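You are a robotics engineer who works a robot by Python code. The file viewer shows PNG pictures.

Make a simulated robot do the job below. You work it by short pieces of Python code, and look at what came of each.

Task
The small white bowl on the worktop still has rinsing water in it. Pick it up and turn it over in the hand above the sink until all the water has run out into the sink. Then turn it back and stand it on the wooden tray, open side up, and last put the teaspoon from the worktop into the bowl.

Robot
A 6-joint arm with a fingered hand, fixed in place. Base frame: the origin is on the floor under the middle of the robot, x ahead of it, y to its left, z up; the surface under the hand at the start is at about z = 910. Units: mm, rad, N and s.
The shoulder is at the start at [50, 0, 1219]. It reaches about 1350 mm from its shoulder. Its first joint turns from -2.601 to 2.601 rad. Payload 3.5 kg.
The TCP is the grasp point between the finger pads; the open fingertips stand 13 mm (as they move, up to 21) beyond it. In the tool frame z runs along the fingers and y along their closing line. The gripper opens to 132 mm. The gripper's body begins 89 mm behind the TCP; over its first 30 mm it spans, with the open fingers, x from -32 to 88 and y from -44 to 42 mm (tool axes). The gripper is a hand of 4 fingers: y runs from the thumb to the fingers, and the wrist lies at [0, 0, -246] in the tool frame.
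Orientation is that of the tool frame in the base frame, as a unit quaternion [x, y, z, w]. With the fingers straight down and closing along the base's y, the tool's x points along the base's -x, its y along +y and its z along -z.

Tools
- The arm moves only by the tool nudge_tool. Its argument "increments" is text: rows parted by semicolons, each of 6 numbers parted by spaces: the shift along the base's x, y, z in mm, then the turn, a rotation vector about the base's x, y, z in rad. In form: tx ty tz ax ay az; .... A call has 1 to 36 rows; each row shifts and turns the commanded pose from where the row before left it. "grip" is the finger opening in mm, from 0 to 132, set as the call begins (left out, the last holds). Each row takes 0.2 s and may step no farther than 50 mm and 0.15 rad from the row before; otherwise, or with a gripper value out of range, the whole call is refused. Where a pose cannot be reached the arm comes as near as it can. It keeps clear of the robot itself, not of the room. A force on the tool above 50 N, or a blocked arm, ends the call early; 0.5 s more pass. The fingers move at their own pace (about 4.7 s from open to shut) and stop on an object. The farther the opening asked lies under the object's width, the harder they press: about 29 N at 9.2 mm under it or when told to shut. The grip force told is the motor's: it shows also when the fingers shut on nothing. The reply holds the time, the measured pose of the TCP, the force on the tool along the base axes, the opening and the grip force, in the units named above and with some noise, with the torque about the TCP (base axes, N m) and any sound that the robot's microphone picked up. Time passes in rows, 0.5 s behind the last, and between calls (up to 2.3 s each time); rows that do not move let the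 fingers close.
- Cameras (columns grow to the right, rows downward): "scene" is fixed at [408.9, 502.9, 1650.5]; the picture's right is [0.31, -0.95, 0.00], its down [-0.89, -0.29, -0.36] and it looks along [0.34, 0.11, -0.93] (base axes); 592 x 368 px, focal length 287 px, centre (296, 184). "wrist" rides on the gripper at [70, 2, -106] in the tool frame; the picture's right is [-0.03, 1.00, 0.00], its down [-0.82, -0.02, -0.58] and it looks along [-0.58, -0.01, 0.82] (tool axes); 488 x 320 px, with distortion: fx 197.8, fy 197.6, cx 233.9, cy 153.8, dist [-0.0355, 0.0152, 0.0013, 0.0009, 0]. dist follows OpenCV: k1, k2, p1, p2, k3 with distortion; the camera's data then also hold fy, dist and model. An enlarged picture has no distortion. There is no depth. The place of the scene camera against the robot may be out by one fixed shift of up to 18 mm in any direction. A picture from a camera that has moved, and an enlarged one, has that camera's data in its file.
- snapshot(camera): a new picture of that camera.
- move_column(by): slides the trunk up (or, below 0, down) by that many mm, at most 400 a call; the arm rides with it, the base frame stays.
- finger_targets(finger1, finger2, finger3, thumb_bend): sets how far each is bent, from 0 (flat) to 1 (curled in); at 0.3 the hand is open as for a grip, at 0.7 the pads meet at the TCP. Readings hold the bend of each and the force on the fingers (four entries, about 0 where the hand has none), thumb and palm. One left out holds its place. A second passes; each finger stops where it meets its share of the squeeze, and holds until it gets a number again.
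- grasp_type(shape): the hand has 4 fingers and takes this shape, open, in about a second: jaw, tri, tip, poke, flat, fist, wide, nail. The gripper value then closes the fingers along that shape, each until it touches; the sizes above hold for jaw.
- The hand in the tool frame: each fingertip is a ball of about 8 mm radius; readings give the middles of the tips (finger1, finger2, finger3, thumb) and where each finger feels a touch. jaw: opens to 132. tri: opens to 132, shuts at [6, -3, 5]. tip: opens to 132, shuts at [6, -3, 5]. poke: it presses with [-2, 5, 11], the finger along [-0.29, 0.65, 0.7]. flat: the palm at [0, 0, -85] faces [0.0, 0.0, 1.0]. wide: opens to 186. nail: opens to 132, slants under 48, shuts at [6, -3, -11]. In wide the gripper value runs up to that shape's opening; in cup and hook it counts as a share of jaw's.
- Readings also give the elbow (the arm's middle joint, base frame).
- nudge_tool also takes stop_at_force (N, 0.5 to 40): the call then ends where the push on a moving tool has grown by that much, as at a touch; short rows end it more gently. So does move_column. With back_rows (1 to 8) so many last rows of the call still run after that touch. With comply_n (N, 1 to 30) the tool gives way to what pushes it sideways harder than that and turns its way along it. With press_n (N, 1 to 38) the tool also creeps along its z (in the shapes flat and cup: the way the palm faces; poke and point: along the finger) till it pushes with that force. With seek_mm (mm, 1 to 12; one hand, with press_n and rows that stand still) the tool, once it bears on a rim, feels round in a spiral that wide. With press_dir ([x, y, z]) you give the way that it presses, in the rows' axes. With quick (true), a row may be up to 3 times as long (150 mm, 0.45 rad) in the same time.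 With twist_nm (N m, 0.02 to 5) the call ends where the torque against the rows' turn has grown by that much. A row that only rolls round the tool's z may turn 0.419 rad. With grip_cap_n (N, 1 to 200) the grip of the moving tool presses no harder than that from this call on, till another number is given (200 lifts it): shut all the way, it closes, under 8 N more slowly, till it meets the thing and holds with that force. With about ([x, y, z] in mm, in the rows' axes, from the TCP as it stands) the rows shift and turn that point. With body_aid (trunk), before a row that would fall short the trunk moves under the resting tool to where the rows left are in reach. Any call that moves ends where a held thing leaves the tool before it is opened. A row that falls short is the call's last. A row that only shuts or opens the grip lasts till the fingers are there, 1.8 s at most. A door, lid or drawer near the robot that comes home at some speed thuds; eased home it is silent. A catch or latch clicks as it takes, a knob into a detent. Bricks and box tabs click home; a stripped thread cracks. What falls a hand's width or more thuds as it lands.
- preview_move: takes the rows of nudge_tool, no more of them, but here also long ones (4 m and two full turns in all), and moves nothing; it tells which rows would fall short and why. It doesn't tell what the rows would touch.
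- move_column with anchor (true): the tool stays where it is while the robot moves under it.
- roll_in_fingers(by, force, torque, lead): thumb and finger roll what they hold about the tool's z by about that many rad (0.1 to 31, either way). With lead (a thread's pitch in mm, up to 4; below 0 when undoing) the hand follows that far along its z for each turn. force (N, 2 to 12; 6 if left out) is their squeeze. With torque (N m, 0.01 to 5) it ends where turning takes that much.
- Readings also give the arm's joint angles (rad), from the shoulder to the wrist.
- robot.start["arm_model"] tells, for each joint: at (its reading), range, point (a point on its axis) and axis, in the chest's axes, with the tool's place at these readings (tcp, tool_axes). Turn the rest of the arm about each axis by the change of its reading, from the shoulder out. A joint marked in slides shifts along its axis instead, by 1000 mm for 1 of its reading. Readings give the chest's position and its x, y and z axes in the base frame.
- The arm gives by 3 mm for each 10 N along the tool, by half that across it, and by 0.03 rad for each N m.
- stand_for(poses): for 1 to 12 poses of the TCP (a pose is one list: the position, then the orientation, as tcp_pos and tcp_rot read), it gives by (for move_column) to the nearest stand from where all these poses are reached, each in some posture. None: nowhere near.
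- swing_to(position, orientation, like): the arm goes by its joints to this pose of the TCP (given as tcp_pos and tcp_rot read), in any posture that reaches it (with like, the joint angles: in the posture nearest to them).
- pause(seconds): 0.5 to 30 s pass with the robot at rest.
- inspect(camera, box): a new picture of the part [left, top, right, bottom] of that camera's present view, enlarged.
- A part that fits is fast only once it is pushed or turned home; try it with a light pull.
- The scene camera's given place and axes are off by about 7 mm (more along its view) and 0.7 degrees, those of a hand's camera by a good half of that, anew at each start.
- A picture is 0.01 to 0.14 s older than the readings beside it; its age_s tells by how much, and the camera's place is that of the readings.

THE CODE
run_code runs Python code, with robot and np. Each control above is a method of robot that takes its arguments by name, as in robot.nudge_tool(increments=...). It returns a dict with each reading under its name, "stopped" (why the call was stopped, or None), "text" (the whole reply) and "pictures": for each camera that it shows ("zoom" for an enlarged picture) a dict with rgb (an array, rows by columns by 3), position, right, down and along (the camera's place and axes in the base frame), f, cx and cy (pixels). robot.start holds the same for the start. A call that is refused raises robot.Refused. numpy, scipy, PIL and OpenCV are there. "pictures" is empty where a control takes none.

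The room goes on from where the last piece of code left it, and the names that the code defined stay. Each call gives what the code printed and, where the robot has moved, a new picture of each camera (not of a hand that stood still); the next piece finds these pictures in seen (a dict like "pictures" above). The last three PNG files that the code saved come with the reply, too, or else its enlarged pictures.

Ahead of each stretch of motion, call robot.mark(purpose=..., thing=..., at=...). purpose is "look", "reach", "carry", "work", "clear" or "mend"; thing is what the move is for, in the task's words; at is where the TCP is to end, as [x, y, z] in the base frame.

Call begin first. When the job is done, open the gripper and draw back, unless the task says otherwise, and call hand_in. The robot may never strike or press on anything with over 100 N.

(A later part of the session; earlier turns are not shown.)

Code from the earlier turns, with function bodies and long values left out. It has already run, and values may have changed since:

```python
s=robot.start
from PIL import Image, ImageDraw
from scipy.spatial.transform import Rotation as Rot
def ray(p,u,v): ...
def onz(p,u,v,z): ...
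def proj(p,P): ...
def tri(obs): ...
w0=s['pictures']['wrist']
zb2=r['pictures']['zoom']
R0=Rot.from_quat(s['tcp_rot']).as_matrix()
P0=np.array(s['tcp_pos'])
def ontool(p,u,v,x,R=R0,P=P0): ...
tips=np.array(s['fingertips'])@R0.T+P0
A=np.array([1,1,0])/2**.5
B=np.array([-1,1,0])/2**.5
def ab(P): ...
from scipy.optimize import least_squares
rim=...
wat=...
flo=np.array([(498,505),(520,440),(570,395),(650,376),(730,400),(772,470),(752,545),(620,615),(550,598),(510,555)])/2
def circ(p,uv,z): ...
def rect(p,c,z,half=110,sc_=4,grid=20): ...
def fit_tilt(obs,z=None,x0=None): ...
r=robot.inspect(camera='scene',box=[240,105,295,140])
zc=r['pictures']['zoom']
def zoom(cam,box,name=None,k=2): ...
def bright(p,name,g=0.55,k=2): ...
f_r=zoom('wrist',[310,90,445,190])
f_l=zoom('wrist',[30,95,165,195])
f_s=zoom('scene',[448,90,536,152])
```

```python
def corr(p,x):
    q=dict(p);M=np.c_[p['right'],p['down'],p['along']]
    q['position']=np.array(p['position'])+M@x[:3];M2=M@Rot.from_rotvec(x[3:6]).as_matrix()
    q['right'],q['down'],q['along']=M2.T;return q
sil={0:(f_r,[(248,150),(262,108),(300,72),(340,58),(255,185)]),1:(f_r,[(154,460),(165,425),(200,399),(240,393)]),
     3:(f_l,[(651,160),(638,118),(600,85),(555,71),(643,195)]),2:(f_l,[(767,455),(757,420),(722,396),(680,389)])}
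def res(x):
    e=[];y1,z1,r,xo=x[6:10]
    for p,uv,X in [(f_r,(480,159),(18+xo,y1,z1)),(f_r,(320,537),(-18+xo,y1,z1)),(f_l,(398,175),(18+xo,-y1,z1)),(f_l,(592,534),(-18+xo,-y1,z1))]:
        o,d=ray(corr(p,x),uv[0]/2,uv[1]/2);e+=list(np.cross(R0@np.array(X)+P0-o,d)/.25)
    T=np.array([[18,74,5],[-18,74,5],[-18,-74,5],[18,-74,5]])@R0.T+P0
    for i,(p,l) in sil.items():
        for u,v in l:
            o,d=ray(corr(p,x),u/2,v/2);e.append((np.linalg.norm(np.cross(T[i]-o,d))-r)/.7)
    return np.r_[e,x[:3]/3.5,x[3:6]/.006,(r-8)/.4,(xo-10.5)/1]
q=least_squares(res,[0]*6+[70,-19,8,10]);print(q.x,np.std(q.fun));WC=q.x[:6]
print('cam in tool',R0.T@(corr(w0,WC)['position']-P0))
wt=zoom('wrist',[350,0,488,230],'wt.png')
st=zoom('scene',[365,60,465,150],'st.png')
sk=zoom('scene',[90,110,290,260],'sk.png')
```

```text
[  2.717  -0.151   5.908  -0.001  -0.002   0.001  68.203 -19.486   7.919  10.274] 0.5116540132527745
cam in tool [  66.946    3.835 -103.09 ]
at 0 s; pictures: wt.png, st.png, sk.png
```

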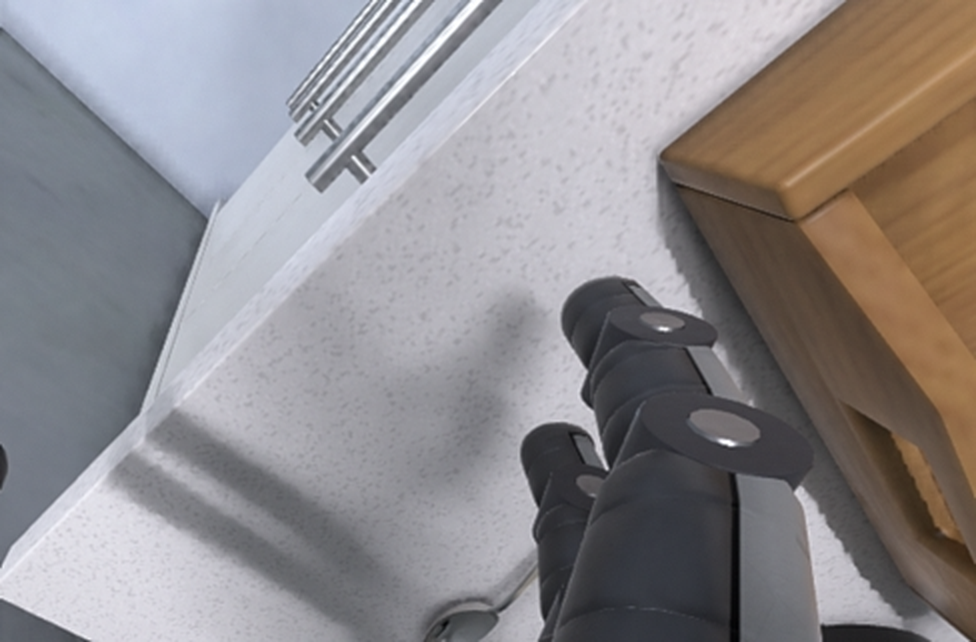

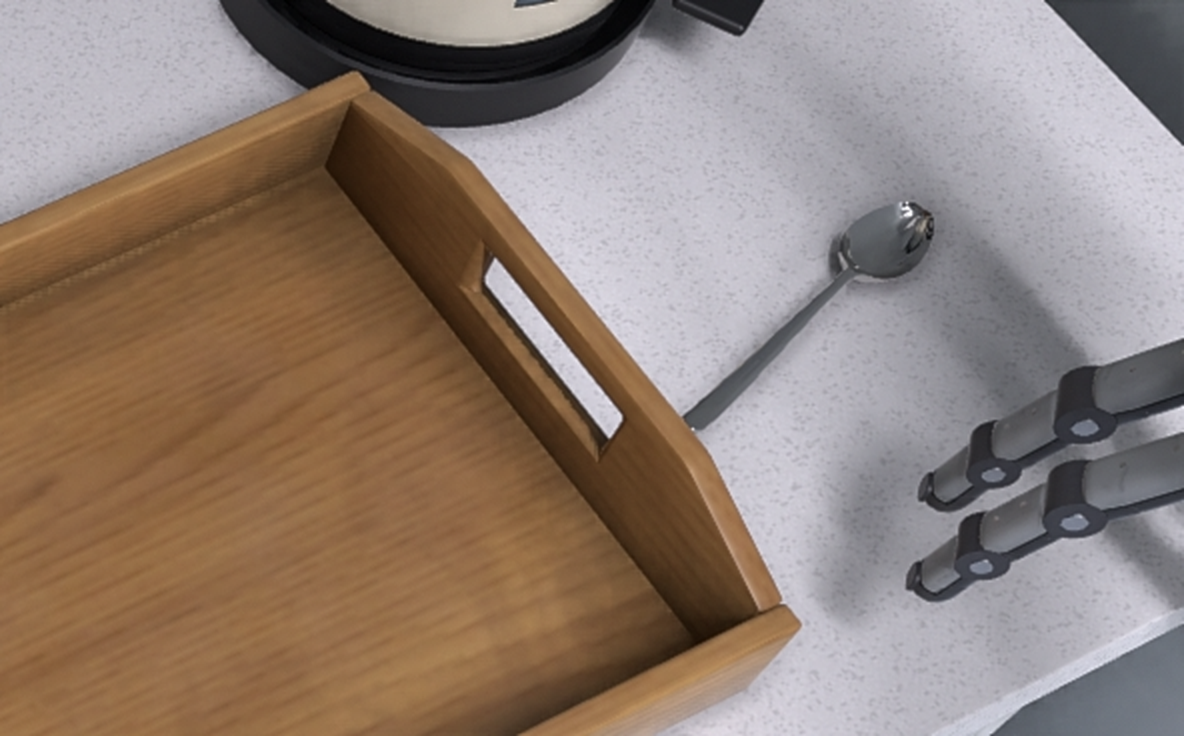

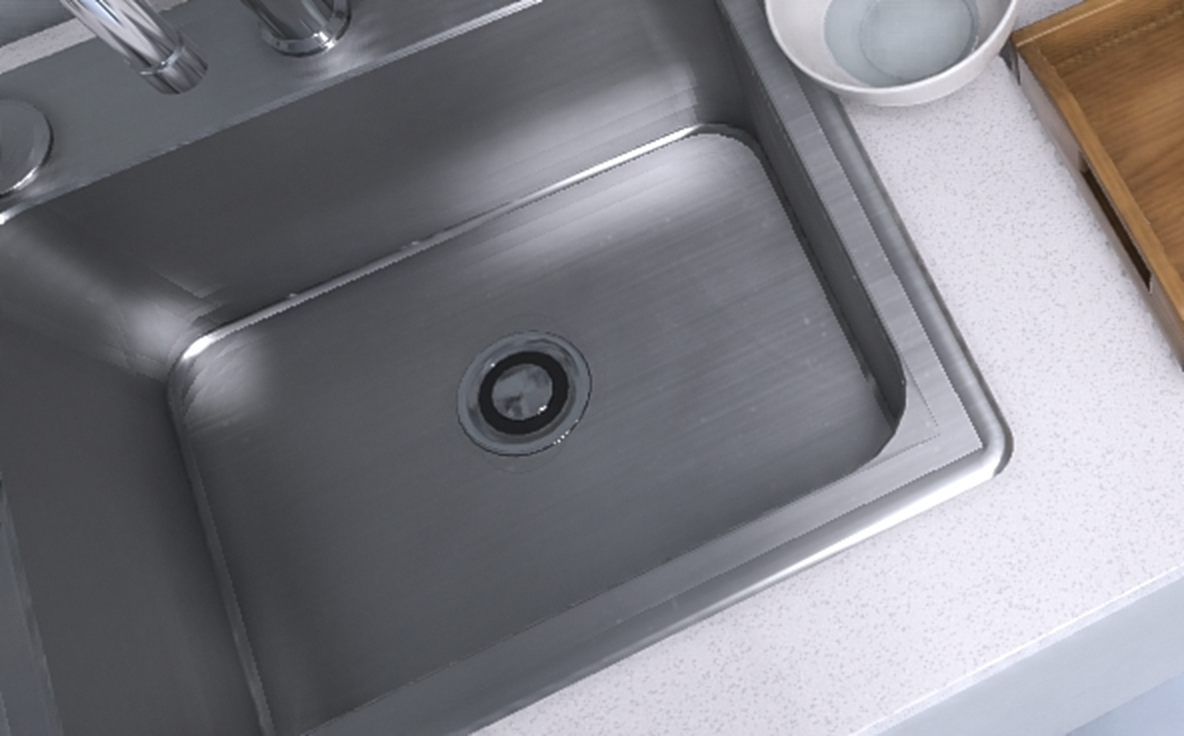

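```python
wtc=corr(wt,WC)
for n,a_,b_ in [('top corner',(783,186),(799,623)),('kink',(937,405),(710,455)),('bottom',(660,158),(745,690)),('spoon neck',(497,607),(852,270))]:
    X,e=tri([(wtc,a_[0]/2,a_[1]/2),(st,b_[0]/2,b_[1]/2)]);print(n,X,ab(X),e)
print('drain',[ab(onz(sk,524/2,393/2,z)) for z in (710,730,750)])
print('spoon',[ab(onz(st,u/2,v/2,916)) for u,v in [(928,210),(852,270),(692,424)]])
# kinematics
def Rz(t):return Rot.from_rotvec([0,0,t]).as_matrix()
def Rx(t):return Rot.from_rotvec([t,0,0]).as_matrix()
def Ry(t):return Rot.from_rotvec([0,t,0]).as_matrix()
T0=(Ry(np.pi/2)@Rx(-np.pi/2)).T@R0
def fk(j,zw):
    R=Rz(-j[0])@Rx(j[4])@Ry(-j[5])@Rx(j[6])@T0
    W=np.array([50,0,zw])+Rz(-j[0])@np.array([480+1000*(j[2]+j[3]),0,0]);return W+246.3*R[:,2],R
def ik(P,R,prev):
    W=P-246.3*R[:,2];yaw=np.arctan2(W[1],W[0]-50);L=np.hypot(W[0]-50,W[1])
    e=Rot.from_matrix(Rz(yaw).T@R@T0.T).as_euler('XYX');best=None
    for c in ([e[0],-e[1],e[2]],[e[0]+np.pi,e[1],e[2]+np.pi]):
        c=np.array(c);c=prev[4:]+(c-prev[4:]+np.pi)%(2*np.pi)-np.pi
        if best is None or abs(c-prev[4:]).sum()<abs(best-prev[4:]).sum():best=c
    return np.r_[-yaw,0,(L-480)/2000,(L-480)/2000,best],W
J0=np.array(s['joint angles']);print(fk(J0,1218.2),ik(P0,R0,J0))
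def xyz(a,b,z):return a*A+b*B+np.array([0,0,z])
Z=np.array([0,0,1.])
def unit(v):return v/np.linalg.norm(v)
```

```text
top corner [915.881 249.423 957.563] [ 823.994 -471.257  957.563] [np.float64(2.2237773891924593), np.float64(2.2237773891927297)]
kink [959.963 293.728 973.82 ] [ 886.493 -471.1    973.82 ] [np.float64(2.2079794985426506), np.float64(2.207979498542338)]
bottom [915.602 248.667 915.453] [ 823.262 -471.594  915.453] [np.float64(0.5986509408453538), np.float64(0.5986509408452637)]
spoon neck [1098.322  241.12   924.714] [ 947.129 -606.133  924.714] [np.float64(2.5748811521360944), np.float64(2.574881152136352)]
drain [array([1134.608,  284.561,  710.   ]), array([1124.191,  279.923,  730.   ]), array([1113.773,  275.285,  750.   ])]
spoon [array([ 961.634, -661.206,  916.   ]), array([ 952.244, -617.624,  916.   ]), array([ 923.172, -521.646,  916.   ])]
(array([954.969, 141.404, 971.9  ]), array([[-1.   ,  0.001, -0.   ],
       [ 0.001,  1.   , -0.   ],
       [ 0.   , -0.   , -1.   ]])) (array([-0.153,  0.   ,  0.218,  0.218,  0.   , -1.571, -1.417]), array([ 955. ,  140. , 1218.9]))
at 0 s; pictures: none, as the robot has not moved
```

```python
from scipy.spatial.transform import Slerp
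def grasp_pose(C,n,Rr,az,slope,tang,depth):
    u=np.cos(az)*B-np.sin(az)*A;u=unit(u-n*(u@n))
    z=-n*np.cos(slope)-u*np.sin(slope);y=u*np.cos(slope)-n*np.sin(slope);x=np.cross(y,z)
    P=C+Rr*u+depth*z
    R=np.c_[x,y,z]@Ry(-tang)
    return P,R
Cb=xyz(1141,-45,982);nb=unit(.05*A+.125*B+Z)
Pg,Rg=grasp_pose(Cb,nb,73,np.radians(25),np.radians(16),np.radians(10),25)
Jg,Wg=ik(Pg,Rg,J0);print(ab(Pg),Rg,Jg,ab(Wg))
def ease(n):
    t=np.arange(1,n+1)/n;v=np.minimum(1,np.minimum(t-.5/n,1-t+.5/n)/.25);v=np.sin(v*np.pi/2);return np.cumsum(v)/v.sum()
def rows_from(poses,P,R):
    out=[]
    for P2,R2 in poses:
        out.append(np.r_[P2-P,Rot.from_matrix(R2@R.T).as_rotvec()]);P,R=P2,R2
    out=np.array(out);return '; '.join(' '.join('%.4f'%v for v in r) for r in out),np.linalg.norm(out[:,:3],axis=1).max(),np.linalg.norm(out[:,3:],axis=1).max()
Mc=R0.T@np.c_[w0['right'],w0['down'],w0['along']]
def vcam(P,R):
    q=dict(w0);q['position']=P+R@np.array([67,3.8,-103.]);q['right'],q['down'],q['along']=(R@Mc).T;return q
def circle(C,n,r,k=60):
    u=unit(np.cross(n,[1,0.1,0]));v=np.cross(n,u);t=np.linspace(0,2*np.pi,k)[:,None];return C+r*(np.cos(t)*u+np.sin(t)*v)
zw1=1258
out=Image.new('RGB',(976,640))
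for i,t in enumerate((.7,.8,.9,1.)):
    P,R=fk(J0+(Jg-J0)*t,zw1);im=Image.fromarray(w0['rgb']).copy();d=ImageDraw.Draw(im);c=vcam(P,R)
    d.line([tuple(x) for x in proj(c,circle(Cb,nb,75))],fill='red',width=2);d.line([tuple(x) for x in proj(c,circle(Cb-65*nb,nb,35))],fill='yellow',width=2)
    out.paste(im,(488*(i%2),320*(i//2)))
out.save('v.png')
for t in np.linspace(0,1,11):
    P,R=fk(J0+(Jg-J0)*t,zw1);w=max(30,74-44*t/.7);T=np.array([[18,w,8],[-18,w,8],[-18,-w,8],[18,-w,8]])@R.T+P;print(round(t,1),ab(P),T[:,2].min()-8)
```

```text
[1111.453   11.438  952.174] [[-0.282 -0.888  0.364]
 [-0.957  0.286 -0.044]
 [-0.065 -0.361 -0.93 ]] [-0.9    0.     0.274  0.274 -0.324 -1.378 -1.912] [1055.751   82.423 1181.352]
0.0 [ 775.253 -575.277 1011.7  ] 995.6940449137746
0.1 [ 822.678 -533.829 1011.874] 993.4336180194356
0.2 [ 867.993 -488.217 1012.397] 991.8301718487713
0.3 [ 910.84  -438.51  1013.269] 990.9490328670255
0.4 [ 950.855 -384.811 1014.486] 990.8411528213223
0.5 [ 987.676 -327.254 1016.046] 991.5495137781553
0.6 [1020.941 -266.003 1017.945] 993.1083664512114
0.7 [1050.294 -201.258 1020.179] 995.542556696844
0.8 [1075.386 -133.253 1022.74 ] 997.0806120504706
0.9 [1095.88   -62.254 1025.624] 999.0298202864507
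1.0 [1111.453   11.438 1028.823] 1001.3943204720899
at 0 s; pictures: v.png
```

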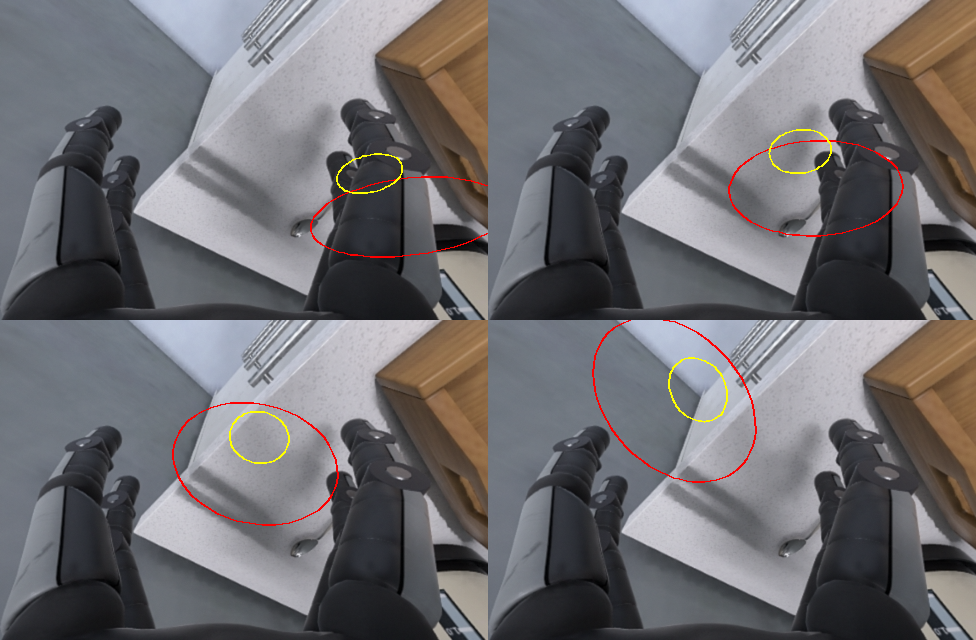

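```python
def show(r):
    print({k:r.get(k) for k in ('stopped','time_s','tcp_pos','tcp_rot','contact_force','wrist_torque','width','finger_force','finger forces','fingertips','joint angles','chest position')})
def pose(r):return np.array(r['tcp_pos'],float),Rot.from_quat(r['tcp_rot']).as_matrix()
robot.mark(purpose='reach',thing='small white bowl',at=[round(float(v)) for v in Pg])
r=robot.move_column(by=60);print(r['text'])
zw=r['chest position'][2];Pc,Rc=P0+[0,0,60],R0
poses=[fk(J0+(Jg-J0)*t*.87,zw) for t in ease(18)]
inc,m1,m2=rows_from(poses,Pc,Rc);print(m1,m2)
pv=robot.preview_move(increments=inc);print(pv['text'])
if 'fall short' not in pv['text']:
    r=robot.nudge_tool(increments=inc,grip=80);Pc,Rc=poses[-1];print(r['text']);print(Pc,Rot.from_matrix(Rc).as_quat())
```

```text
time_s: 1.3
tcp_pos: [954.6, 140.7, 1034.4]
tcp_rot: [0.0, 1.0, 0.0, 0.0]
contact_force: [-0.3, 0.3, -0.9]
wrist_torque: [-0.05, -0.04, -0.02]
width: 132.1
finger_force: 0.0
shape: jaw
bend: [0.3, 0.3, 0.3, 0.3]
finger forces: [0.0, 0.1, 0.0, 0.0, 0.0, 0.0]
fingertips: [[17.8, 73.8, 4.7], [-17.9, 74.0, 5.0], [-17.5, -74.3, 4.7], [17.8, -73.7, 5.1]]
joint angles: [-0.154, 0.0, 0.192, 0.244, 0.0, -1.571, -1.417]
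elbow: [856.0, 125.0, 1277.3]
trunk travel left (down, up): [-944.0, 26.0]
chest position: [-0.6, -1.0, 1279.2]
chest axes: [[1.0, 0.0, -0.0001], [0.0, 1.0, 0.0], [0.0001, 0.0, 1.0]]
42.34789130527455 0.07835333110413324
would fall short: row 14 (row 14: the arm can't take that pose from this posture; short by 11.0 mm and 0.017 rad; another posture of the arm reaches the last pose; with body_aid the robot looks for a place from which the rows are in reach)
fingertips at the last pose, as now bent (base frame): [[761.0, 729.0, 1017.0], [777.0, 761.0, 1019.0], [901.0, 696.0, 1065.0], [886.0, 664.0, 1063.0]]
at 1 s; pictures: scene, wrist
```

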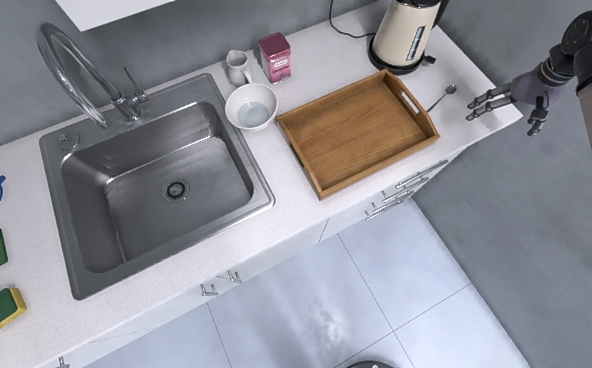

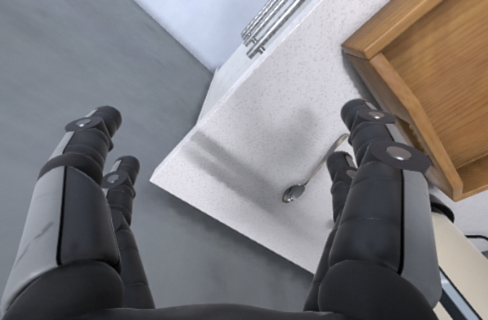

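```python
w1=seen['wrist'];sp1=zoom('wrist',[260,110,380,220],'sp1.png')
for i in ["0 0 0 0 0 0","0 0 20 0 0 0","0 0 -20 0 0 0","0 0 5 0 0 0","0 0 -5 0 0 0"]:print(i,robot.preview_move(increments=i)['text'])
for dz in (-3,-2,-1,0,1):
  for n in (18,24):
    poses=[fk(J0+(Jg-J0)*t*.87,zw+dz) for t in ease(n)]
    inc,m1,m2=rows_from(poses,Pc,Rc);print(dz,n,robot.preview_move(increments=inc)['text'].split('\n')[0][:150])
```

```text
0 0 0 0 0 0 every row is in reach
fingertips at the last pose, as now bent (base frame): [[936.0, 215.0, 1028.0], [972.0, 215.0, 1028.0], [972.0, 67.0, 1028.0], [936.0, 67.0, 1028.0]]
0 0 20 0 0 0 would fall short: row 1 (row 1: the arm can't take that pose from this posture; short by 20.0 mm and 0.0 rad; no clear posture reaches the last pose from here; with body_aid the robot looks for a place from which the rows are in reach)
fingertips at the last pose, as now bent (base frame): [[936.0, 215.0, 1048.0], [972.0, 215.0, 1048.0], [972.0, 67.0, 1048.0], [936.0, 67.0, 1048.0]]
0 0 -20 0 0 0 would fall short: row 1 (row 1: the arm can't take that pose from this posture; short by 20.0 mm and 0.0 rad; no clear posture reaches the last pose from here; with body_aid the robot looks for a place from which the rows are in reach)
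fingertips at the last pose, as now bent (base frame): [[936.0, 215.0, 1008.0], [972.0, 215.0, 1008.0], [972.0, 67.0, 1008.0], [936.0, 67.0, 1008.0]]
0 0 5 0 0 0 would fall short: row 1 (row 1: the arm can't take that pose from this posture; short by 5.0 mm and 0.0 rad; no clear posture reaches the last pose from here; with body_aid the robot looks for a place from which the rows are in reach)
fingertips at the last pose, as now bent (base frame): [[936.0, 215.0, 1033.0], [972.0, 215.0, 1033.0], [972.0, 67.0, 1033.0], [936.0, 67.0, 1033.0]]
0 0 -5 0 0 0 would fall short: row 1 (row 1: the arm can't take that pose from this posture; short by 5.0 mm and 0.0 rad; no clear posture reaches the last pose from here; with body_aid the robot looks for a place from which the rows are in reach)
fingertips at the last pose, as now bent (base frame): [[936.0, 215.0, 1023.0], [972.0, 215.0, 1023.0], [972.0, 67.0, 1023.0], [936.0, 67.0, 1023.0]]
-3 18 would fall short: row 3, 14 (row 3: the arm can't take that pose from this posture; short by 30.0 mm and 0.052 rad; no clear posture reaches the last 
-3 24 would fall short: row 3, 14 (row 3: the arm can't take that pose from this posture; short by 18.0 mm and 0.035 rad; no clear posture reaches the last 
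-2 18 would fall short: row 5, 13, 16 (row 5: the arm can't take that pose from this posture; short by 27.0 mm and 0.052 rad; no clear posture reaches the l
-2 24 would fall short: row 5, 14 (row 5: the arm can't take that pose from this posture; short by 17.0 mm and 0.035 rad; no clear posture reaches the last 
-1 18 every row is in reach
-1 24 every row is in reach
0 18 would fall short: row 14 (row 14: the arm can't take that pose from this posture; short by 11.0 mm and 0.017 rad; another posture of the arm reaches t
0 24 would fall short: row 16 (row 16: the arm can't take that pose from this posture; short by 22.0 mm and 0.035 rad; another posture of the arm reaches t
1 18 would fall short: row 14 (row 14: the arm can't take that pose from this posture; short by 32.0 mm and 0.052 rad; another posture of the arm reaches t
1 24 would fall short: row 14 (row 14: the arm can't take that pose from this posture; short by 21.0 mm and 0.035 rad; another posture of the arm reaches t
at 1 s; pictures: scene, wrist, sp1.png
```

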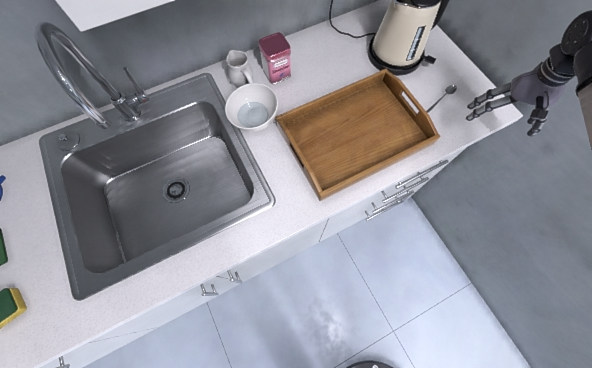

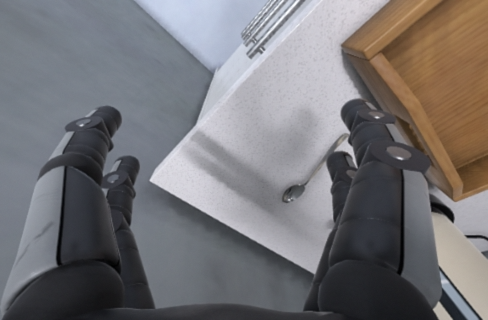

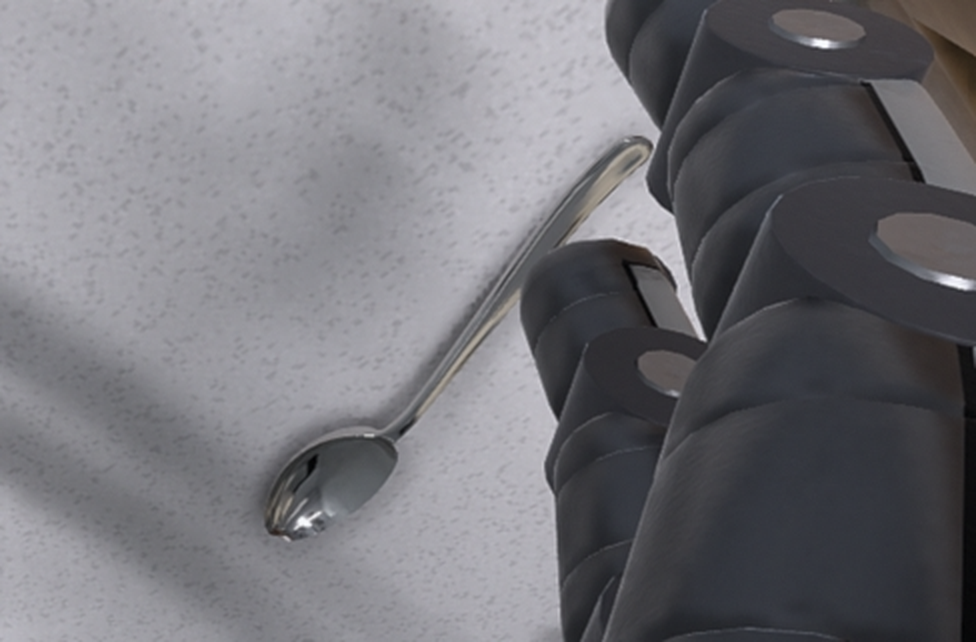

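```python
Jc=np.array(s['arm_model']['at']);Jc[2]=Jc[3]=(Jc[2]+Jc[3])/2
def build(Js,dz=0):
    P,R=fk(Jc,zw);return rows_from([fk(j,zw+dz) for j in Js],P,R)
def okp(inc):return 'fall short' not in robot.preview_move(increments=inc)['text']
def go(Js,run=True,dzs=(-1.5,-1,-.5,0,.5,1,1.5),**kw):
    global Jc,r
    good=[dz for dz in dzs if okp(build(Js,dz)[0])];print('good dz',good,build(Js)[1:])
    if not good:print(robot.preview_move(increments=build(Js)[0])['text']);return False
    if run:
        dz=min(good,key=lambda d:abs(d-np.mean(good))+.01*abs(d))
        r=robot.nudge_tool(increments=build(Js,dz)[0],**kw);Jc=np.array(Js[-1]);print(r['text']);print('aim',fk(Jc,zw)[0],Jc)
        return r['stopped'] is None
    return True
Js=[Jc+(Jg-Jc)*t*.87 for t in ease(18)]
go(Js,grip=80)
```

```text
good dz [] (np.float64(42.37404854117913), np.float64(0.07830305287098613))
would fall short: row 16 (row 16: the arm can't take that pose from this posture; short by 23.0 mm and 0.035 rad; another posture of the arm reaches the last pose; with body_aid the robot looks for a place from which the rows are in reach)
fingertips at the last pose, as now bent (base frame): [[761.0, 728.0, 1016.0], [777.0, 760.0, 1019.0], [902.0, 695.0, 1065.0], [886.0, 663.0, 1062.0]]
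at 1 s; pictures: scene, wrist
```

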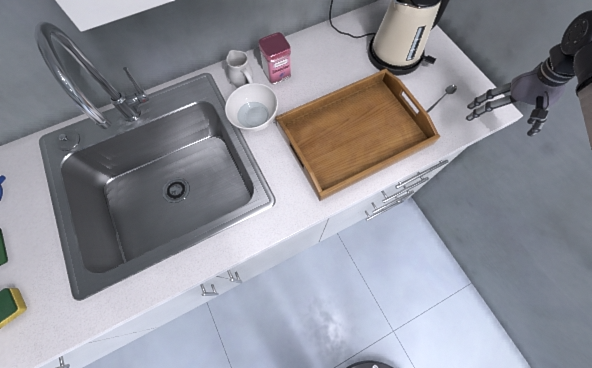

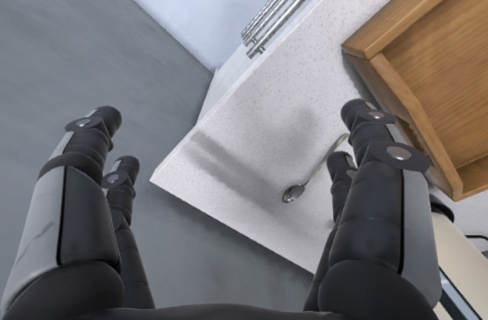

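```python
def pvw(Js,dz=0):return robot.preview_move(increments=build(Js,dz)[0])['text'].split('\n')[0][:170]
D=Jg-Jc
for nme,m in dict(yaw=[1,0,0,0,0,0,0],ext=[0,0,1,1,0,0,0],roll=[0,0,0,0,1,0,0],pitch=[0,0,0,0,0,1,0],j7=[0,0,0,0,0,0,1],noext=[1,0,0,0,1,1,1],all=[1]*7).items():
    print(nme,pvw([Jc+D*np.array(m)*t for t in ease(18)]))
for n in (14,15,16,17,19,20,22,26,30):print(n,pvw([Jc+D*t*.87 for t in ease(n)]))
```

```text
yaw would fall short: row 14 (row 14: the arm can't take that pose from this posture; short by 12.0 mm and 0.017 rad; another posture of the arm reaches the last pose; with b
ext every row is in reach
roll every row is in reach
pitch every row is in reach
j7 every row is in reach
noext would fall short: row 16 (row 16: the arm can't take that pose from this posture; short by 24.0 mm and 0.052 rad; another posture of the arm reaches the last pose; with b
all would fall short: row 14 (row 14: the arm can't take that pose from this posture; short by 13.0 mm and 0.017 rad; another posture of the arm reaches the last pose; with b
14 would fall short: row 11 (row 11: the arm can't take that pose from this posture; short by 37.0 mm and 0.07 rad; another posture of the arm reaches the last pose; with bo
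15 would fall short: row 14 (row 14: the arm can't take that pose from this posture; short by 11.0 mm and 0.017 rad; another posture of the arm reaches the last pose; with b
16 every row is in reach
17 would fall short: row 16 (row 16: the arm can't take that pose from this posture; short by 13.0 mm and 0.017 rad; another posture of the arm reaches the last pose; with b
19 would fall short: row 16 (row 16: the arm can't take that pose from this posture; short by 26.0 mm and 0.052 rad; another posture of the arm reaches the last pose; with b
20 would fall short: row 16 (row 16: the arm can't take that pose from this posture; short by 30.0 mm and 0.052 rad; another posture of the arm reaches the last pose; with b
22 would fall short: row 16 (row 16: the arm can't take that pose from this posture; short by 24.0 mm and 0.035 rad; another posture of the arm reaches the last pose; with b
26 would fall short: row 16 (row 16: the arm can't take that pose from this posture; short by 10.0 mm and 0.017 rad; another posture of the arm reaches the last pose; with b
30 would fall short: row 16 (row 16: the arm can't take that pose from this posture; short by 13.0 mm and 0.017 rad; another posture of the arm reaches the last pose; with b
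at 1 s; pictures: scene, wrist
```

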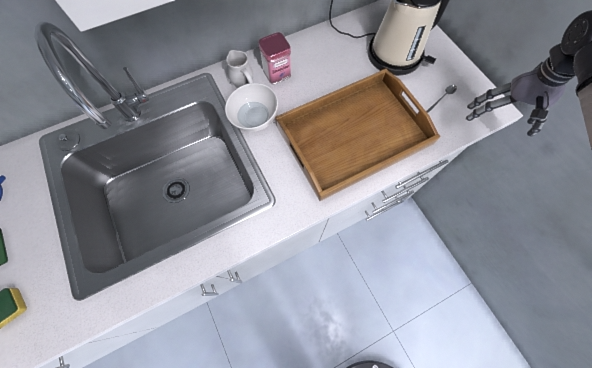

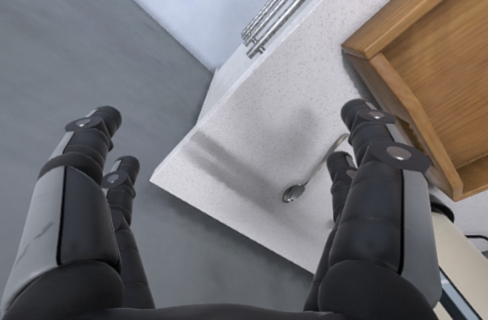

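```python
Js=[Jc+(Jg-Jc)*t*.87 for t in ease(16)]
go(Js,dzs=(0,),grip=80)
```

```text
good dz [0] (np.float64(47.333074058862344), np.float64(0.08797643268542044))
time_s: 3.0
tcp_pos: [949.7, 356.1, 1034.2]
tcp_rot: [-0.206, 0.976, -0.049, 0.042]
contact_force: [0.4, 0.1, 0.1]
wrist_torque: [-0.05, 0.03, 0.0]
width: 80.8
finger_force: 0.0
shape: jaw
bend: [0.46, 0.46, 0.46, 0.46]
finger forces: [0.0, 0.1, 0.0, 0.0, 0.0, 0.1]
fingertips: [[17.6, 48.4, 5.9], [-17.9, 48.1, 5.5], [-18.2, -47.3, 4.8], [18.1, -47.2, 5.8]]
joint angles: [-0.405, 0.0, 0.211, 0.26, -0.11, -1.508, -1.581]
elbow: [833.0, 335.4, 1278.6]
out of reach, approached as far as the arm can: row 7 (row 7: the arm can't take that pose from this posture; short by 23.0 mm and 0.035 rad)
joints allow a turn about the tool's z of: [4.538, -1.396]
trunk travel left (down, up): [-944.0, 26.0]
chest position: [-0.8, -0.9, 1278.7]
chest axes: [[1.0, -0.0001, 0.0001], [0.0001, 1.0, -0.0001], [-0.0001, 0.0001, 1.0]]
aim [ 830.18   711.519 1045.928] [-0.803  0.     0.266  0.266 -0.282 -1.403 -1.847]
at 3 s; pictures: scene, wrist
```

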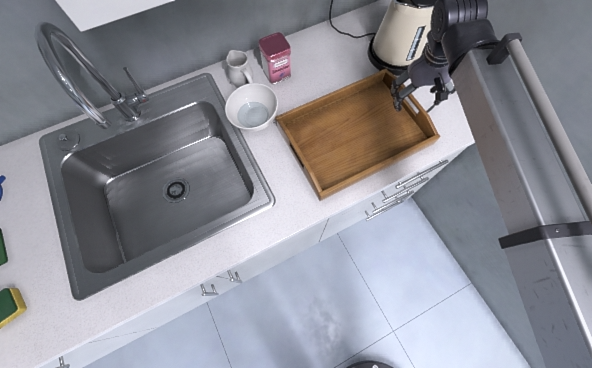

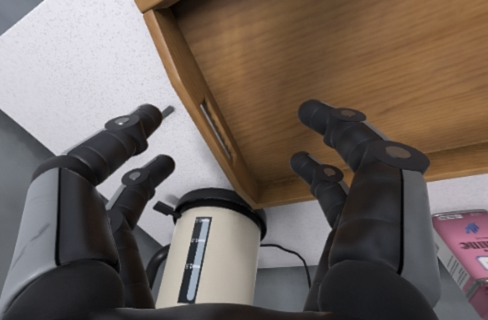

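```python
import re,time
w2=seen['wrist']
Jc=np.array(r['joint angles']);Jc[2]=Jc[3]=(Jc[2]+Jc[3])/2;print(fk(Jc,zw)[0])
t=robot.preview_move(increments="0 0 0 0 0 0");print(t['text'],t.keys())
P,R=fk(Jc,zw);print(np.array(r['fingertips'])@R.T+P)
def bad(inc):
    t=robot.preview_move(increments=inc)['text']
    m=re.search(r'fall short: row ([0-9, ]+)\(.*?short by ([0-9.]+)',t);return (m.group(1).strip()+'/'+m.group(2)) if m else ('ok' if 'every row' in t else t[:80])
t0=time.time()
for dz in np.arange(-3,3.1,.5):
    print(dz,[bad(build([Jc+(Jg-Jc)*t*.8 for t in ease(n)],dz)[0]) for n in (12,12,16,20,28,36)])
print(time.time()-t0)
```

```text
[ 948.905  356.    1034.871]
every row is in reach
fingertips at the last pose, as now bent (base frame): [[917.0, 392.0, 1019.0], [949.0, 407.0, 1022.0], [988.0, 320.0, 1033.0], [955.0, 305.0, 1030.0]] dict_keys(['stopped', 'text', 'every row is in reach', 'fingertips at the last pose, as now bent (base frame)', 'pictures'])
[[ 914.069  392.372 1022.597]
 [ 946.473  406.644 1025.201]
 [ 984.926  320.061 1036.447]
 [ 951.934  305.234 1033.22 ]]
-3.0 ['1, 5/7.0', '1, 5/7.0', '1, 5, 14/5.0', '1, 5, 16/4.0', '1, 6, 16/4.0', '1, 9/4.0']
-2.5 ['1, 5/6.0', '1, 5/6.0', '1, 5, 14/5.0', '1, 5, 16/4.0', '1, 6, 16/3.0', '1, 9/3.0']
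-2.0 ['2, 5/26.0', '2, 5/26.0', '1, 5, 14/4.0', '1, 5, 16/3.0', '6, 16/15.0', '9/13.0']
-1.5 ['3/37.0', '3/37.0', '2, 5, 14/8.0', '2/10.0', '2/6.0', '2/4.0']
-1.0 ['3/25.0', '3/25.0', '3/24.0', '3/17.0', '3/10.0', '3/7.0']
-0.5 ['3/13.0', '3/13.0', '3/12.0', '3/9.0', '4/11.0', '4/7.0']
0.0 ['5/36.0', '5/36.0', '5, 14/27.0', '5, 14/21.0', '5, 16/13.0', '5/8.0']
0.5 ['5/24.0', '5/24.0', '5, 14/18.0', '5, 16/11.0', '5/7.0', '6/10.0']
1.0 ['5/12.0', '5/12.0', '5, 14/9.0', 'ok', 'ok', 'ok']
1.5 ['ok', 'ok', 'ok', 'ok', 'ok', 'ok']
2.0 ['ok', 'ok', 'ok', 'ok', 'ok', 'ok']
2.5 ['ok', 'ok', 'ok', 'ok', 'ok', 'ok']
3.0 ['ok', 'ok', 'ok', '16/13.0', 'ok', 'ok']
26.767077445983887
at 3 s; pictures: scene, wrist
```

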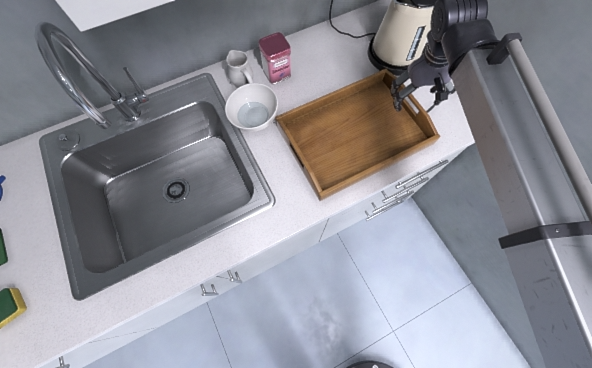

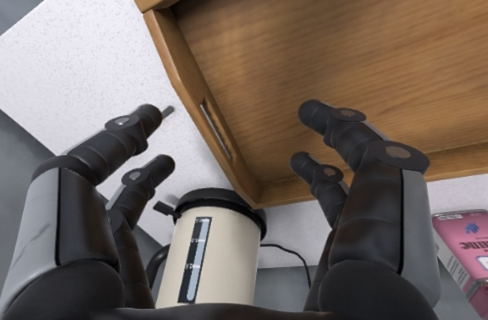

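```python
for dz in np.arange(2.5,8.1,.5):
    print(dz,[bad(build([Jc+(Jg-Jc)*t*.8 for t in ease(n)],dz)[0]) for n in (12,16,20,28,36)])
print('still')
for dz in np.arange(-2,8.1,1):
    print(dz,bad(build([Jc]*20,dz)[0]),bad(build([Jc+np.array([-.03*k,0,0,0,0,0,0]) for k in range(1,31)],dz)[0]),bad(build([Jc+np.array([0,0,0,0,0,.05*k,0]) for k in range(1,31)],dz)[0]))
```

```text
2.5 ['ok', 'ok', 'ok', 'ok', 'ok']
3.0 ['ok', 'ok', '16/13.0', 'ok', 'ok']
3.5 ['1, 5/6.0', '1, 5, 14/4.0', '1, 5, 16/3.0', '1, 6, 16/3.0', '9/13.0']
4.0 ['1, 5/7.0', '1, 5, 14/5.0', '1, 5, 16/4.0', '1, 6, 16/4.0', '1, 9/3.0']
4.5 ['1, 5/7.0', '1, 5, 14/5.0', '1, 5, 16/5.0', '1, 6, 16/4.0', '1, 9/4.0']
5.0 ['1, 5/9.0', '1, 5, 14/6.0', '1, 5, 16/5.0', '1, 6, 16/5.0', '1, 9/4.0']
5.5 ['1, 5/9.0', '1, 5, 14/6.0', '1, 5, 16/6.0', '1, 6, 16/5.0', '1, 9/5.0']
6.0 ['1, 5/9.0', '1, 5, 14/7.0', '1, 5, 16/6.0', '1, 6, 16/6.0', '1, 9/5.0']
6.5 ['1, 5/9.0', '1, 5, 14/7.0', '1, 5, 16/7.0', '1, 6, 16/6.0', '1, 9/6.0']
7.0 ['1, 5/11.0', '1, 5, 14/8.0', '1, 5, 16/7.0', '1, 5/7.0', '1, 7/7.0']
7.5 ['1, 5/11.0', '1, 5, 14/9.0', '1, 5, 16/8.0', '1, 5/7.0', '1, 7/7.0']
8.0 ['1, 5/11.0', '1, 5, 14/9.0', '1, 5, 16/8.0', '1, 5/8.0', '1, 7/8.0']
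still
-2.0 ok 2, 5, 14/19.0 2, 12, 15, 18, 21, 25/13.0
-1.0 ok 3/21.0 3, 11, 14, 17, 21, 24, 27/13.0
0.0 ok 5, 14/29.0 5, 11, 14, 17, 21, 24, 27/11.0
1.0 ok 5, 14/10.0 ok
2.0 ok ok ok
3.0 ok 1, 5, 14/10.0 ok
4.0 1/3.0 1, 5, 14/10.0 1/8.0
5.0 1/4.0 1, 5, 14/20.0 1/8.0
6.0 1/5.0 1, 5, 14/20.0 1, 14, 21/12.0
7.0 1/6.0 1, 5, 14/21.0 1, 13, 16, 21, 25/13.0
8.0 1/7.0 1, 5, 14/25.0 1, 13, 16, 21, 25/13.0
at 3 s; pictures: scene, wrist
```

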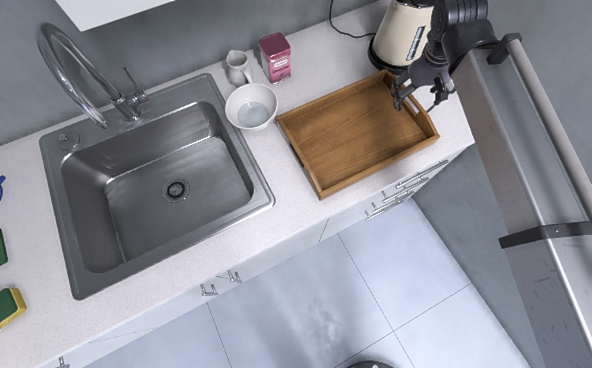

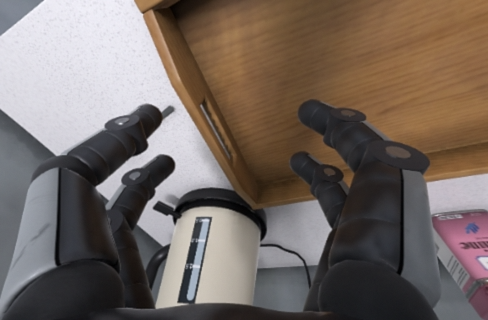

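```python
def build(Js,dz=0):
    P,R=fk(Jc,zw);dz=np.broadcast_to(dz,len(Js));return rows_from([fk(j,zw+d) for j,d in zip(Js,dz)],P,R)
Y=[Jc+np.array([-.03*k,0,0,0,0,0,0]) for k in range(1,31)]
Pt=[Jc+np.array([0,0,0,0,0,.05*k,0]) for k in range(1,31)]
print(robot.preview_move(increments=build(Y,6)[0])['text'])
for n in (1,2,3,4,5,8,14,20,30):
    line=''
    for d in np.arange(-4,8.1,1):
        dz=np.full(n,2.);dz[-1]=d
        line+=' %s'%bad(build(Y[:n],dz)[0])
    print(n,line)
for d in np.arange(-3,9,1.):
    dz=2+(d-2)*np.minimum(1,np.arange(30)/10);print(d,bad(build(Y,dz)[0]),bad(build(Pt,dz)[0]))
```

```text
would fall short: row 1, 5, 14 (row 1: the arm can't take that pose from this posture; short by 20.0 mm and 0.017 rad; no clear posture reaches the last pose from here; with body_aid the robot looks for a place from which the rows are in reach)
fingertips at the last pose, as now bent (base frame): [[283.0, 921.0, 1025.0], [292.0, 956.0, 1028.0], [384.0, 932.0, 1039.0], [375.0, 897.0, 1036.0]]
1  1/20.0 1/10.0 ok ok ok ok ok 1/10.0 1/10.0 1/20.0 1/20.0 1/21.0 1/25.0
2  2/15.0 2/10.0 2/9.0 ok ok ok ok ok 2/19.0 2/29.0 2/29.0 2/29.0 2/30.0
3  3/20.0 3/19.0 3/11.0 3/11.0 ok ok ok ok ok 3/11.0 3/21.0 3/21.0 3/30.0
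4  4/20.0 4/19.0 4/19.0 4/10.0 ok ok ok ok ok 4/10.0 4/10.0 4/19.0 4/19.0
5  5/25.0 5/20.0 5/20.0 5/19.0 5/19.0 5/10.0 ok ok ok ok ok 5/10.0 5/18.0
8  8/29.0 8/29.0 8/29.0 8/19.0 8/19.0 ok ok ok ok ok 8/10.0 8/10.0 8/16.0
14  14/19.0 14/19.0 14/10.0 ok ok ok ok ok 14/10.0 14/18.0 14/19.0 14/20.0 14/20.0
20  20/19.0 20/17.0 20/10.0 20/10.0 ok ok ok ok ok 20/10.0 20/19.0 20/19.0 20/27.0
30  30/19.0 30/10.0 30/9.0 ok ok ok ok ok 30/10.0 30/19.0 30/19.0 30/19.0 30/20.0
-3.0 5, 11, 16/19.0 5, 15, 21, 30/11.0
-2.0 5/19.0 5, 14, 19, 24/11.0
-1.0 5/10.0 6, 14, 19, 24/12.0
0.0 6, 16/29.0 9, 14, 18, 23, 30/12.0
1.0 9, 14/10.0 ok
2.0 ok ok
3.0 16/21.0 ok
4.0 14/19.0 ok
5.0 13/20.0 16/14.0
6.0 11, 16/19.0 13, 25/14.0
7.0 10, 14/29.0 10, 16/8.0
8.0 8, 13/19.0 8, 13, 18, 25/8.0
at 3 s; pictures: scene, wrist
```

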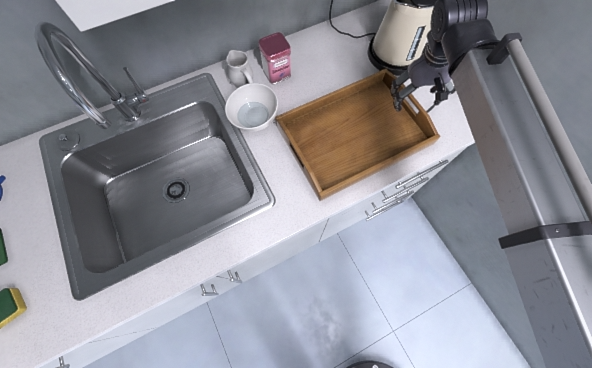

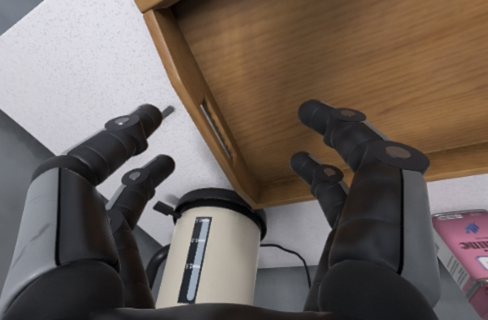

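```python
def toolcam(p):
    q=dict(p);q['position']=np.array([67,3.8,-103.]);q['right'],q['down'],q['along']=Mc.T;return q
def fing(p,u,v,x):
    o,d=ray(toolcam(p),u,v);return o+d*(x-o[0])/d[0]
print('open PIP',fing(f_r,312,201,29.5),'DIP',fing(f_r,240,79.5,28.3))
print('now PIP',fing(w2,398,152,29.5),'DIP',fing(w2,347,113,28.3),'DIP2',fing(w2,329,171,-7.7),'th',fing(w2,122,120,28.3),fing(w2,135,176,-7.7))
P,R=pose(r);print(R.T@(w2['position']-P),R.T@np.c_[w2['right'],w2['down'],w2['along']]-Mc)
tb=zoom('wrist',[130,0,400,240],'tb.png')
```

```text
open PIP [ 29.5    56.52  -51.002] DIP [ 28.3    68.709 -18.9  ]
now PIP [ 29.5    56.46  -50.724] DIP [ 28.3    56.015 -16.788] DIP2 [ -7.7    56.691 -16.351] th [ 28.3   -49.857 -18.676] [ -7.7   -55.494 -17.502]
[  69.949   -0.043 -108.123] [[-0.     0.    -0.   ]
 [-0.    -0.002  0.002]
 [-0.003 -0.    -0.   ]]
at 3 s; pictures: tb.png
```

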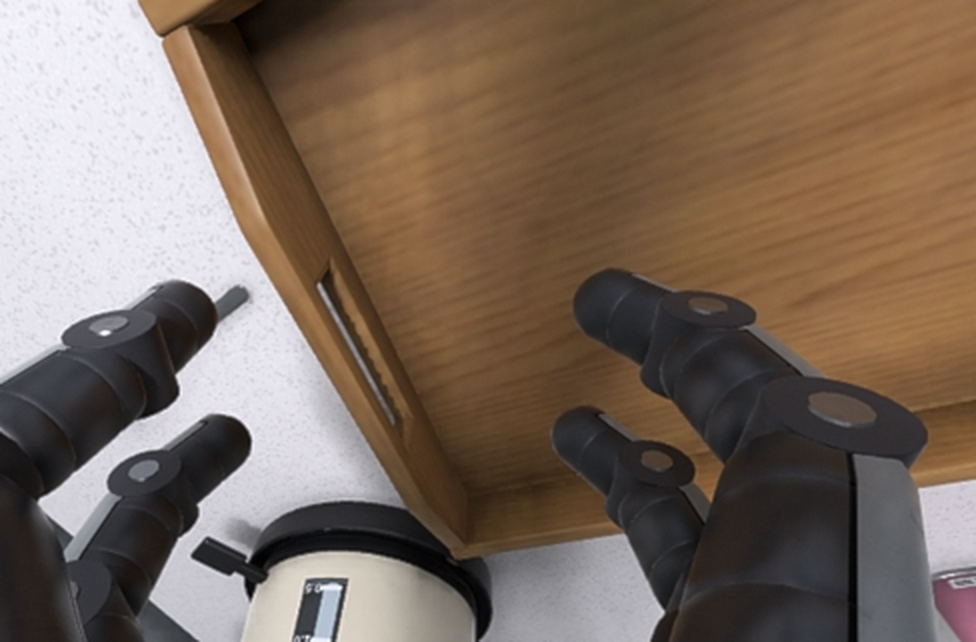

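```python
zw=1279.
def grasp_pose(C,n,rt,dt,az,slope):
    u=np.cos(az)*B-np.sin(az)*A;u=unit(u-n*(u@n))
    z=-n*np.cos(slope)-u*np.sin(slope);y=u*np.cos(slope)-n*np.sin(slope);x=np.cross(y,z)
    return C+np.sqrt(rt**2-18**2)*u-dt*n-5*z,np.c_[x,y,z]
Pg,Rg=grasp_pose(Cb,nb,65.5,29,np.radians(45),np.radians(30))
Jg,Wg=ik(Pg,Rg,Jc);print(ab(Pg),Jg,ab(Wg),np.degrees(np.arccos(-Rg[2,2])))
def go(Js,run=True,dzs=np.arange(-4,4.1,.5),**kw):
    global Jc,r
    good=[dz for dz in dzs if okp(build(Js,dz)[0])];print('good dz',[float(g) for g in good],build(Js)[1:])
    if not good:print(robot.preview_move(increments=build(Js)[0])['text']);return False
    if run:
        r=robot.nudge_tool(increments=build(Js,np.mean(good))[0],**kw);print(r['text']);print('aim',fk(Js[-1],zw)[0],Js[-1])
        full=r['stopped'] is None and 'out of reach' not in r['text']
        Jc=np.array(Js[-1]) if full else jm(r)
        return full
    return True
def jm(r):
    J=np.array(r['joint angles']);J[2]=J[3]=(J[2]+J[3])/2;return J
Js=[Jc+(Jg-Jc)*t*.86 for t in ease(11)]
for j in Js:print(ab(fk(j,zw)[0]))
robot.mark(purpose='reach',thing='small white bowl',at=[round(float(v)) for v in Pg])
go(Js,dzs=np.arange(0,4.1,.25),grip=50)
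```

```text
[1093.243   -2.119  954.135] [-0.933  0.     0.256  0.256 -0.54  -1.327 -2.177] [1016.29   110.703 1159.107] 33.67443011792094
[ 929.172 -410.1   1035.075]
[ 946.114 -385.005 1036.346]
[ 967.377 -350.904 1038.418]
[ 987.709 -315.032 1040.975]
[1006.793 -277.738 1043.991]
[1024.53  -239.032 1047.456]
[1040.817 -198.934 1051.361]
[1055.546 -157.469 1055.692]
[1068.485 -115.116 1060.388]
[1077.197  -81.927 1064.238]
[1080.175  -69.371 1065.731]
good dz [1.5, 1.75, 2.0, 2.25, 2.5, 2.75, 3.0] (np.float64(44.533627414475134), np.float64(0.11970602548428658))
time_s: 5.8
tcp_pos: [874.4, 604.3, 1052.4]
tcp_rot: [-0.521, 0.83, -0.163, 0.114]
contact_force: [-0.3, -0.1, -0.8]
wrist_torque: [0.02, 0.0, 0.0]
width: 49.7
finger_force: 0.1
shape: jaw
bend: [0.55, 0.55, 0.55, 0.55]
finger forces: [0.0, 0.0, 0.1, 0.0, 0.1, 0.1]
fingertips: [[17.7, 33.1, 5.4], [-18.0, 33.3, 5.1], [-18.5, -31.8, 5.5], [17.8, -33.5, 4.5]]
joint angles: [-0.717, 0.0, 0.225, 0.272, -0.363, -1.4, -1.941]
elbow: [712.5, 576.2, 1277.9]
out of reach, approached as far as the arm can: row 8 (row 8: the arm can't take that pose from this posture; short by 32.0 mm and 0.087 rad)
joints allow a turn about the tool's z of: [4.887, -1.047]
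trunk travel left (down, up): [-944.0, 26.0]
chest position: [-0.7, -1.0, 1279.2]
chest axes: [[1.0, 0.0, 0.0], [0.0, 1.0, 0.0], [0.0, 0.0, 1.0]]
aim [ 812.852  714.746 1065.731] [-0.859  0.     0.253  0.253 -0.48  -1.352 -2.094]
at 6 s; pictures: scene, wrist
```

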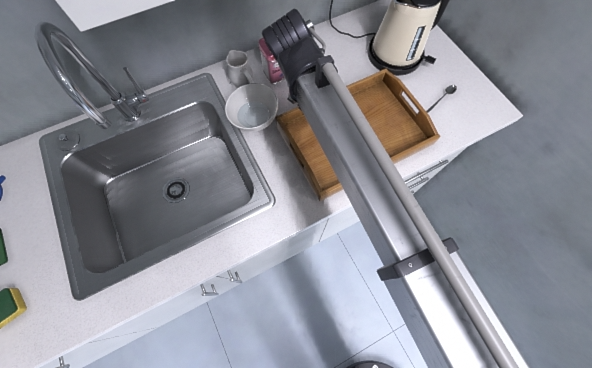

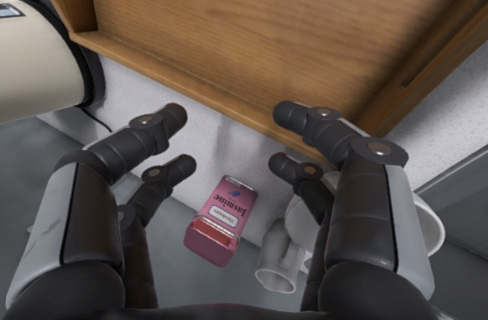

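```python
w3=seen['wrist'];sc3=seen['scene']
print('at 50: PIP',fing(w3,384,149,29.5),'DIP',fing(w3,322,111,28.3))
sp_s=zoom('scene',[405,72,480,122])
robot.mark(purpose='reach',thing='small white bowl',at=[836,772,958])
r=robot.grasp_type(shape='wide');print(r['text'])
b3=zoom('wrist',[250,155,470,305],'b3.png')
```

```text
at 50: PIP [ 29.5    53.023 -48.853] DIP [ 28.3    45.239 -13.98 ]
time_s: 6.7
tcp_pos: [874.4, 604.3, 1052.4]
tcp_rot: [-0.521, 0.83, -0.163, 0.114]
contact_force: [0.9, 0.4, 0.6]
wrist_torque: [-0.02, 0.0, 0.02]
width: 152.6
finger_force: 0.0
shape: wide
bend: [0.03, 0.03, 0.03, 0.32]
finger forces: [0.0, 0.0, 0.1, 0.0, 0.0, 0.1]
fingertips: [[18.0, 101.3, -12.6], [-17.9, 100.6, -11.2], [-18.2, -101.1, -11.9], [17.7, -95.8, -10.0]]
joint angles: [-0.717, 0.0, 0.225, 0.272, -0.363, -1.4, -1.941]
elbow: [712.5, 576.2, 1277.9]
trunk travel left (down, up): [-944.0, 26.0]
chest position: [-0.7, -1.0, 1279.2]
chest axes: [[1.0, 0.0, 0.0], [0.0, 1.0, 0.0], [0.0, 0.0, 1.0]]
at 7 s; pictures: scene, wrist, b3.png
```

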